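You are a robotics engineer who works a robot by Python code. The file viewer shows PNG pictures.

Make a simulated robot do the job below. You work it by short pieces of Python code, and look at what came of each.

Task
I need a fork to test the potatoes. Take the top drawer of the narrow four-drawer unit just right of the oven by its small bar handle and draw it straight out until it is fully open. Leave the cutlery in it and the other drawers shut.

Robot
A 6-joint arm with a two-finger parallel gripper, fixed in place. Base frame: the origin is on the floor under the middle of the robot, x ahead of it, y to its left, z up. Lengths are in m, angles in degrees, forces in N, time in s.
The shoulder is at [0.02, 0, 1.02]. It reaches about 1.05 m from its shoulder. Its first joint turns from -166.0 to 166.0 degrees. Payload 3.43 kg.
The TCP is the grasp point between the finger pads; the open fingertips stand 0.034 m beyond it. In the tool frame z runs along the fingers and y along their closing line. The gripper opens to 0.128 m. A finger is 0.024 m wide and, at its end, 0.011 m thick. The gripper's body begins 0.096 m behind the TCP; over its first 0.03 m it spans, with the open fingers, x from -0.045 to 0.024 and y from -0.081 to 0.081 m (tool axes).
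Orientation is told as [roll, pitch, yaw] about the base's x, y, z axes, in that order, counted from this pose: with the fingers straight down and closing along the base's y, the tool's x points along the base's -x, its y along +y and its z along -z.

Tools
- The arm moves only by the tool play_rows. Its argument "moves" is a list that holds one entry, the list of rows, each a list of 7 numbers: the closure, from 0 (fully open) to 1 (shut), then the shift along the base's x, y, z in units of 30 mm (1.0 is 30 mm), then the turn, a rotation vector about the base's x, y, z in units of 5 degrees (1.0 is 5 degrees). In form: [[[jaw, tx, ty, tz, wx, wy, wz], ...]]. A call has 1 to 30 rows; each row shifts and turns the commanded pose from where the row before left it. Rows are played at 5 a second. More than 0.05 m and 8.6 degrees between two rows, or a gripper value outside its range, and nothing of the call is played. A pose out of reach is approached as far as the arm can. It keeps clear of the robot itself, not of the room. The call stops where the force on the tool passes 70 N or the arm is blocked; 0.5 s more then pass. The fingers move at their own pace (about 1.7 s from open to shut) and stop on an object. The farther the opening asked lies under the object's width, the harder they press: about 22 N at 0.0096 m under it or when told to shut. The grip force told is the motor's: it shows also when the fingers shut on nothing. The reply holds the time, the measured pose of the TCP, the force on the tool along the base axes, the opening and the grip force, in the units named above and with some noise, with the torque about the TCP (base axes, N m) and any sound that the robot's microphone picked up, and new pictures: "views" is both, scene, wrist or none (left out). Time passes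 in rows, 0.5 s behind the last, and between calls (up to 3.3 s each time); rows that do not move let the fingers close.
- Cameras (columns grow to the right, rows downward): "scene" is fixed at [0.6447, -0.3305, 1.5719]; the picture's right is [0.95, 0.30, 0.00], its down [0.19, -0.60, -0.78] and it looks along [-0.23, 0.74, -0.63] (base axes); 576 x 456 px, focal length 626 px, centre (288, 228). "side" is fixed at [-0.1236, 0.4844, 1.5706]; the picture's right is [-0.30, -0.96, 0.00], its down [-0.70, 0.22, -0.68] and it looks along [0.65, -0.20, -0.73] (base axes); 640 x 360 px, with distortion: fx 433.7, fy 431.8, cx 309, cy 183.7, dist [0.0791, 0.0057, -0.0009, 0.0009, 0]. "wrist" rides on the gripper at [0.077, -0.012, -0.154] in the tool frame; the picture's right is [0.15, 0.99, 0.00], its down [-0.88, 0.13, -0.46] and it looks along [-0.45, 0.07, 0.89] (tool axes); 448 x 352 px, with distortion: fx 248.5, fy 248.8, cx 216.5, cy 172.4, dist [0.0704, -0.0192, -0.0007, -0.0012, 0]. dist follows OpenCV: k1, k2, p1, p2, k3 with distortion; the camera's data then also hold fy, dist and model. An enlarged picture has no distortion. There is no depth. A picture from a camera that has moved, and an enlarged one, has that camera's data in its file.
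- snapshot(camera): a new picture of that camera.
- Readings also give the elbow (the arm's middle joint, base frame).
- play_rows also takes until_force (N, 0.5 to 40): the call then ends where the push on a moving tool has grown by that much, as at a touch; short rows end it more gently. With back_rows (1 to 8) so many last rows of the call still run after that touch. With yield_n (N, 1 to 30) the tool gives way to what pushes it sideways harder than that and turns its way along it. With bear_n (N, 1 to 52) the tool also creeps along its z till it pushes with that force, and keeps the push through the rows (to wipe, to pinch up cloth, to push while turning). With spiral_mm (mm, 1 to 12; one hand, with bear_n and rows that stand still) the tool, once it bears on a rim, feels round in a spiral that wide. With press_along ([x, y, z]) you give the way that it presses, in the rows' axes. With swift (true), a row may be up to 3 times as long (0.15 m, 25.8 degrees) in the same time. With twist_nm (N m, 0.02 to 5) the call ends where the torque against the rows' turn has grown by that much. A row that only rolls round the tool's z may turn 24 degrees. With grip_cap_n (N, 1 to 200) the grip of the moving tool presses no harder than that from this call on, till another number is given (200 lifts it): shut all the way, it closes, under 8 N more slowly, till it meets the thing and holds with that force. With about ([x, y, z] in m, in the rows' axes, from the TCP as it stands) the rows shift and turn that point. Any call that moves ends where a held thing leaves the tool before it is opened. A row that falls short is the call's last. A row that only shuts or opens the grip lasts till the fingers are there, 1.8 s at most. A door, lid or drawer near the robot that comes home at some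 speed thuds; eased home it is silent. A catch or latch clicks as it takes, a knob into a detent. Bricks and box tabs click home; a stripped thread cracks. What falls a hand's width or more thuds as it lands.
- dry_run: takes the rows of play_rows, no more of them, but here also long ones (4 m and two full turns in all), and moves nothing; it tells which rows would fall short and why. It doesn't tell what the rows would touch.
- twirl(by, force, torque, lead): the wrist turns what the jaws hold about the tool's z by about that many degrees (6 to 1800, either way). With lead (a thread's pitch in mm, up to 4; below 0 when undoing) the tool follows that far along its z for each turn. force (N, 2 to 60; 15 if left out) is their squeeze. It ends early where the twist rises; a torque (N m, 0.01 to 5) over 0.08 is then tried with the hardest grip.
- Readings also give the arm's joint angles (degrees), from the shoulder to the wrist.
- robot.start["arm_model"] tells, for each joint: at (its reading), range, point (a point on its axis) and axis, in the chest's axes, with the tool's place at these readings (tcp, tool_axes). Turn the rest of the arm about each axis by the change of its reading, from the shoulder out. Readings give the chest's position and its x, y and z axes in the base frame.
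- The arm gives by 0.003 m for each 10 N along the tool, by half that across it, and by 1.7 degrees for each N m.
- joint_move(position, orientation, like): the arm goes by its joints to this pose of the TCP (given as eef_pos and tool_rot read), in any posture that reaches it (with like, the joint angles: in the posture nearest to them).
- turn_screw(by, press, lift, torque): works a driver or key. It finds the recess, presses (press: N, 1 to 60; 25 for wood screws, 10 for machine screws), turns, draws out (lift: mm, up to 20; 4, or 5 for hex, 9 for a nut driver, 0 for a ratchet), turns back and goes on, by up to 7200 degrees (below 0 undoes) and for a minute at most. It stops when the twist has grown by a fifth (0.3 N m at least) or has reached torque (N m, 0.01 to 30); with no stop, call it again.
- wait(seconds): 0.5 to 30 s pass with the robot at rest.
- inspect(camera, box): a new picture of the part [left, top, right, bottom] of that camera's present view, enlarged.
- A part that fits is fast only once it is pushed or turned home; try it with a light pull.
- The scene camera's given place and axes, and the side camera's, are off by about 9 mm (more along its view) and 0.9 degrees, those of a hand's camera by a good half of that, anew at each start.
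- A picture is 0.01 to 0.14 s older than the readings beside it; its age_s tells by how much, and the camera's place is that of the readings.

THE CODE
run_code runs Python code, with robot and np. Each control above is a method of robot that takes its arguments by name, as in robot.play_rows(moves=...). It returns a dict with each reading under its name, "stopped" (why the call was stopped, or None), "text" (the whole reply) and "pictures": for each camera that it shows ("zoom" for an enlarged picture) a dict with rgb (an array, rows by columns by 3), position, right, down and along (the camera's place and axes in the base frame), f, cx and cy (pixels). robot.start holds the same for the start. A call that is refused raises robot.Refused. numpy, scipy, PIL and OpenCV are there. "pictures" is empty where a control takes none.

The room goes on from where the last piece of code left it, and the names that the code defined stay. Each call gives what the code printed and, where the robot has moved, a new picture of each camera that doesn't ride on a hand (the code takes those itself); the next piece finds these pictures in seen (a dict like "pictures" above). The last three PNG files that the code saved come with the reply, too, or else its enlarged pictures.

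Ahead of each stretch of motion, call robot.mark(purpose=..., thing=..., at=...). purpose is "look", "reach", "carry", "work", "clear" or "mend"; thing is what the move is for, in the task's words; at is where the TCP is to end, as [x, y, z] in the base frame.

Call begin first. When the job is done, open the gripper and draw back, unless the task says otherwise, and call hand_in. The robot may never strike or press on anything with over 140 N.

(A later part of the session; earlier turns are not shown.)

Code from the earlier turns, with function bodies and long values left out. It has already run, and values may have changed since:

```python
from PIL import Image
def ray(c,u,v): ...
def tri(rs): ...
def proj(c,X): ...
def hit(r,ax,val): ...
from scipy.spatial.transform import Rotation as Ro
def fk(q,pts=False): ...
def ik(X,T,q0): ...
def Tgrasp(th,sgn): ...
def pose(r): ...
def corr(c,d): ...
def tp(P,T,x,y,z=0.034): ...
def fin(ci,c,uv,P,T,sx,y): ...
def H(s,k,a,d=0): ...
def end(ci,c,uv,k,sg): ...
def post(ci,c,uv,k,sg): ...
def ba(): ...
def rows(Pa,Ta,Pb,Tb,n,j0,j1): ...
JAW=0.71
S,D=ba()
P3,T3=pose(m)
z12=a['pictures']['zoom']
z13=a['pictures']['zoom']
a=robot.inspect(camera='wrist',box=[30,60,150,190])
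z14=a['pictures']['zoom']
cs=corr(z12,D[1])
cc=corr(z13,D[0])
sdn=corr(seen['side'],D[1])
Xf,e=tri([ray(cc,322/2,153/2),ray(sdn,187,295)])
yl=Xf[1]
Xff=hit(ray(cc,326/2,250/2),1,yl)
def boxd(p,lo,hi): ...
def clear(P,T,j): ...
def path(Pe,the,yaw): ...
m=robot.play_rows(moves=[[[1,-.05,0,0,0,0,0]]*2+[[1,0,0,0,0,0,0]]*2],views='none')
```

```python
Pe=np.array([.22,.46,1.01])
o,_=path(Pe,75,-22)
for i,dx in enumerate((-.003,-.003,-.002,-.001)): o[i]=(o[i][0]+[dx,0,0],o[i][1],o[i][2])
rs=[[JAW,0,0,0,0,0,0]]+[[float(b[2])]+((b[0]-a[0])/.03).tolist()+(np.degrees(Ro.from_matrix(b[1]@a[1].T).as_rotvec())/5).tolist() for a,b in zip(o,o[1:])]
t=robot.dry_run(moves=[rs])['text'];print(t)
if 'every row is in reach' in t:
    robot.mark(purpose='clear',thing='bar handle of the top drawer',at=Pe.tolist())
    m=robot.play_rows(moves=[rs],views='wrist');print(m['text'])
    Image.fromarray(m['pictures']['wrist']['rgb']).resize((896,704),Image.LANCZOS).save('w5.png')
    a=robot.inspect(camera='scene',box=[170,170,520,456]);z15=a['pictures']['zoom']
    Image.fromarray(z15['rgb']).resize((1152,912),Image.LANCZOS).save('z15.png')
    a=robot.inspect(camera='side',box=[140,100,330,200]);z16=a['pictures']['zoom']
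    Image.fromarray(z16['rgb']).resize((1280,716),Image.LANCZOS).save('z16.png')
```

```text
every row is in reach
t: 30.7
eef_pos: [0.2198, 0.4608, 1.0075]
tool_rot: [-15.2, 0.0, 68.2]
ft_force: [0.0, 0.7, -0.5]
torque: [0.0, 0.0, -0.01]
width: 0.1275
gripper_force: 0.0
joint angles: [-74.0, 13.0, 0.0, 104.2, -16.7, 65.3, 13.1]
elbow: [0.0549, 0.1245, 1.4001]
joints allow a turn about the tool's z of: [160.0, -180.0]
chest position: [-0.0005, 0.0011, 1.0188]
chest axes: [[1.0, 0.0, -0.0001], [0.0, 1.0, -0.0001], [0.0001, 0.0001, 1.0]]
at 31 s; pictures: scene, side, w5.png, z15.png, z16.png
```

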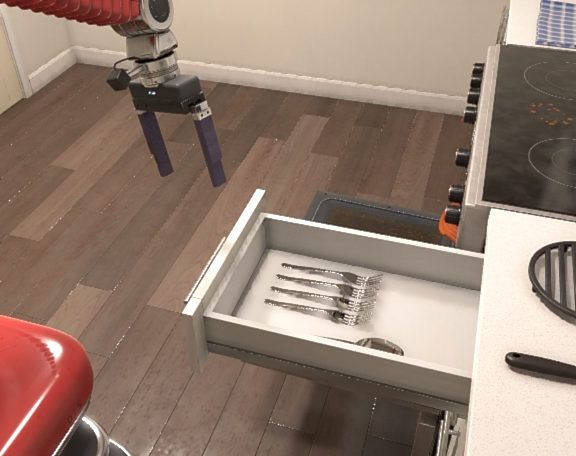

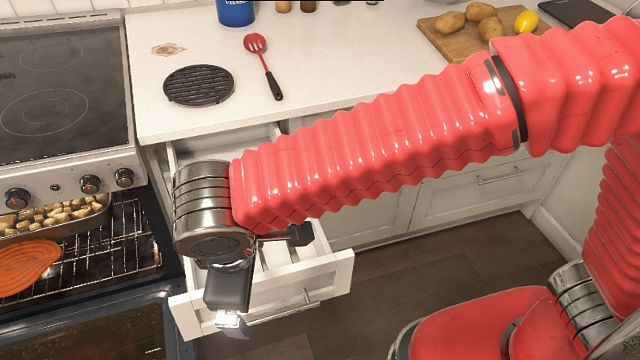

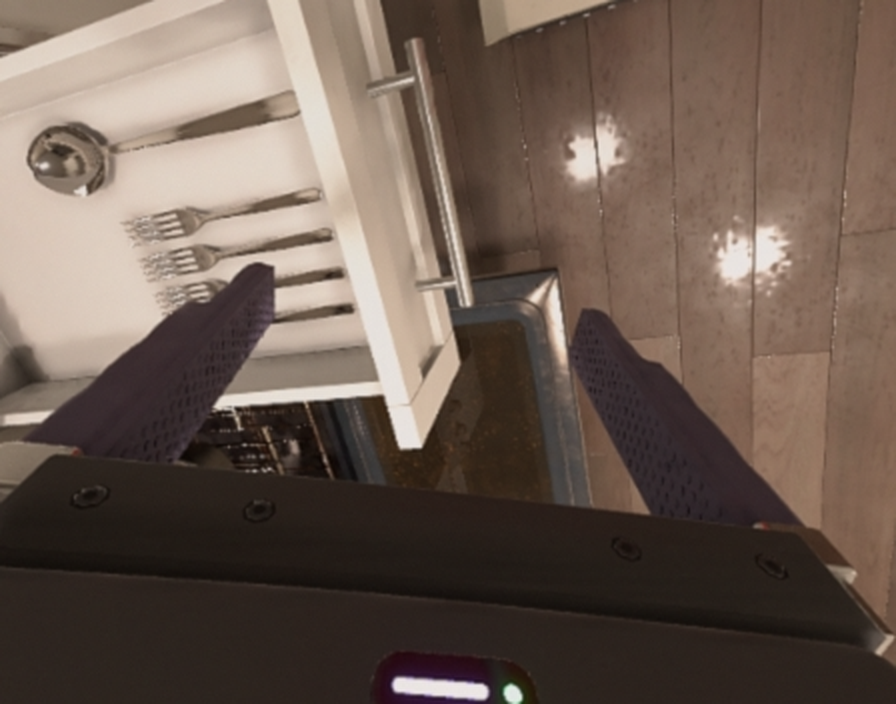

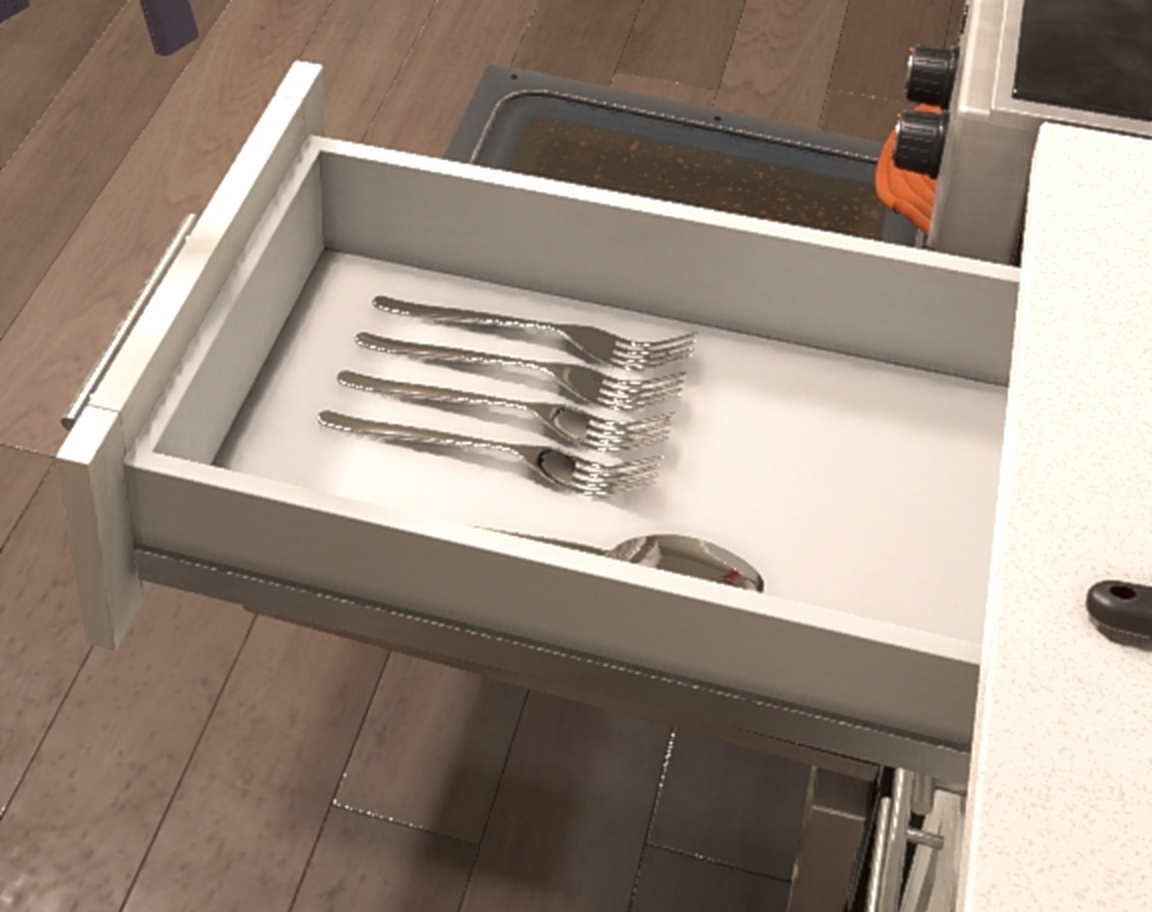

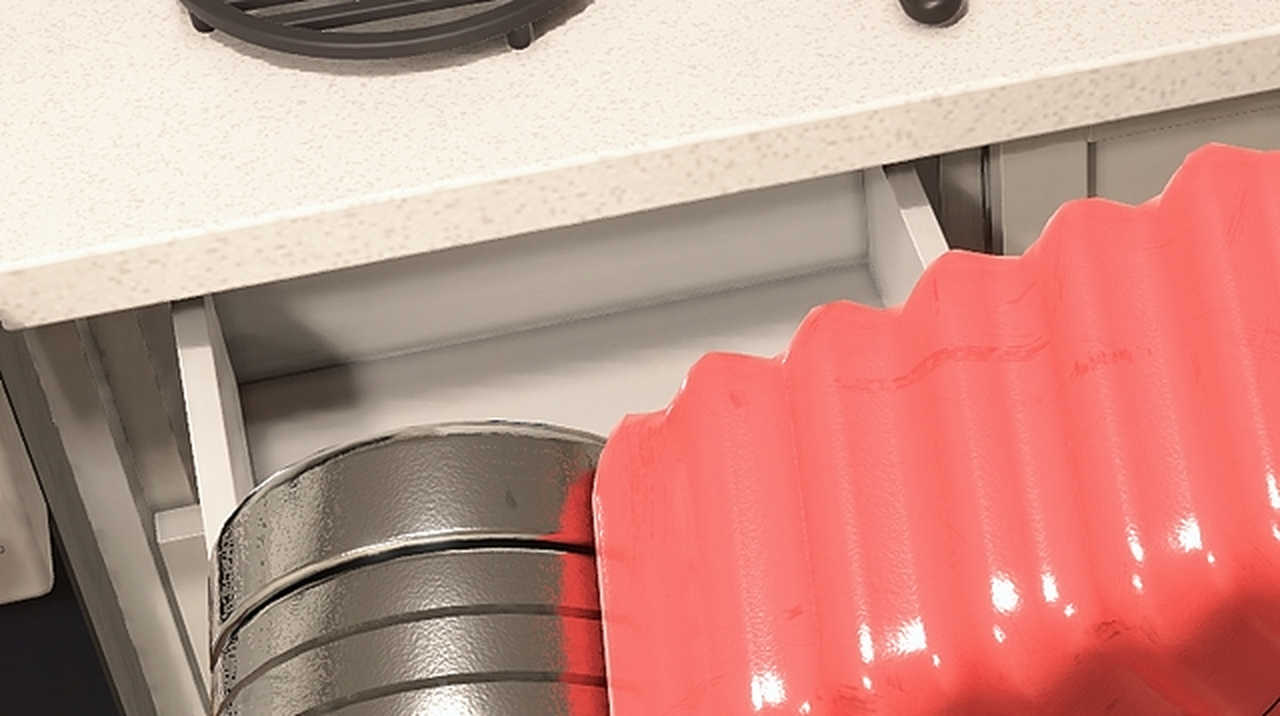

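Request:
hand_in()

```text
Handed in.
```

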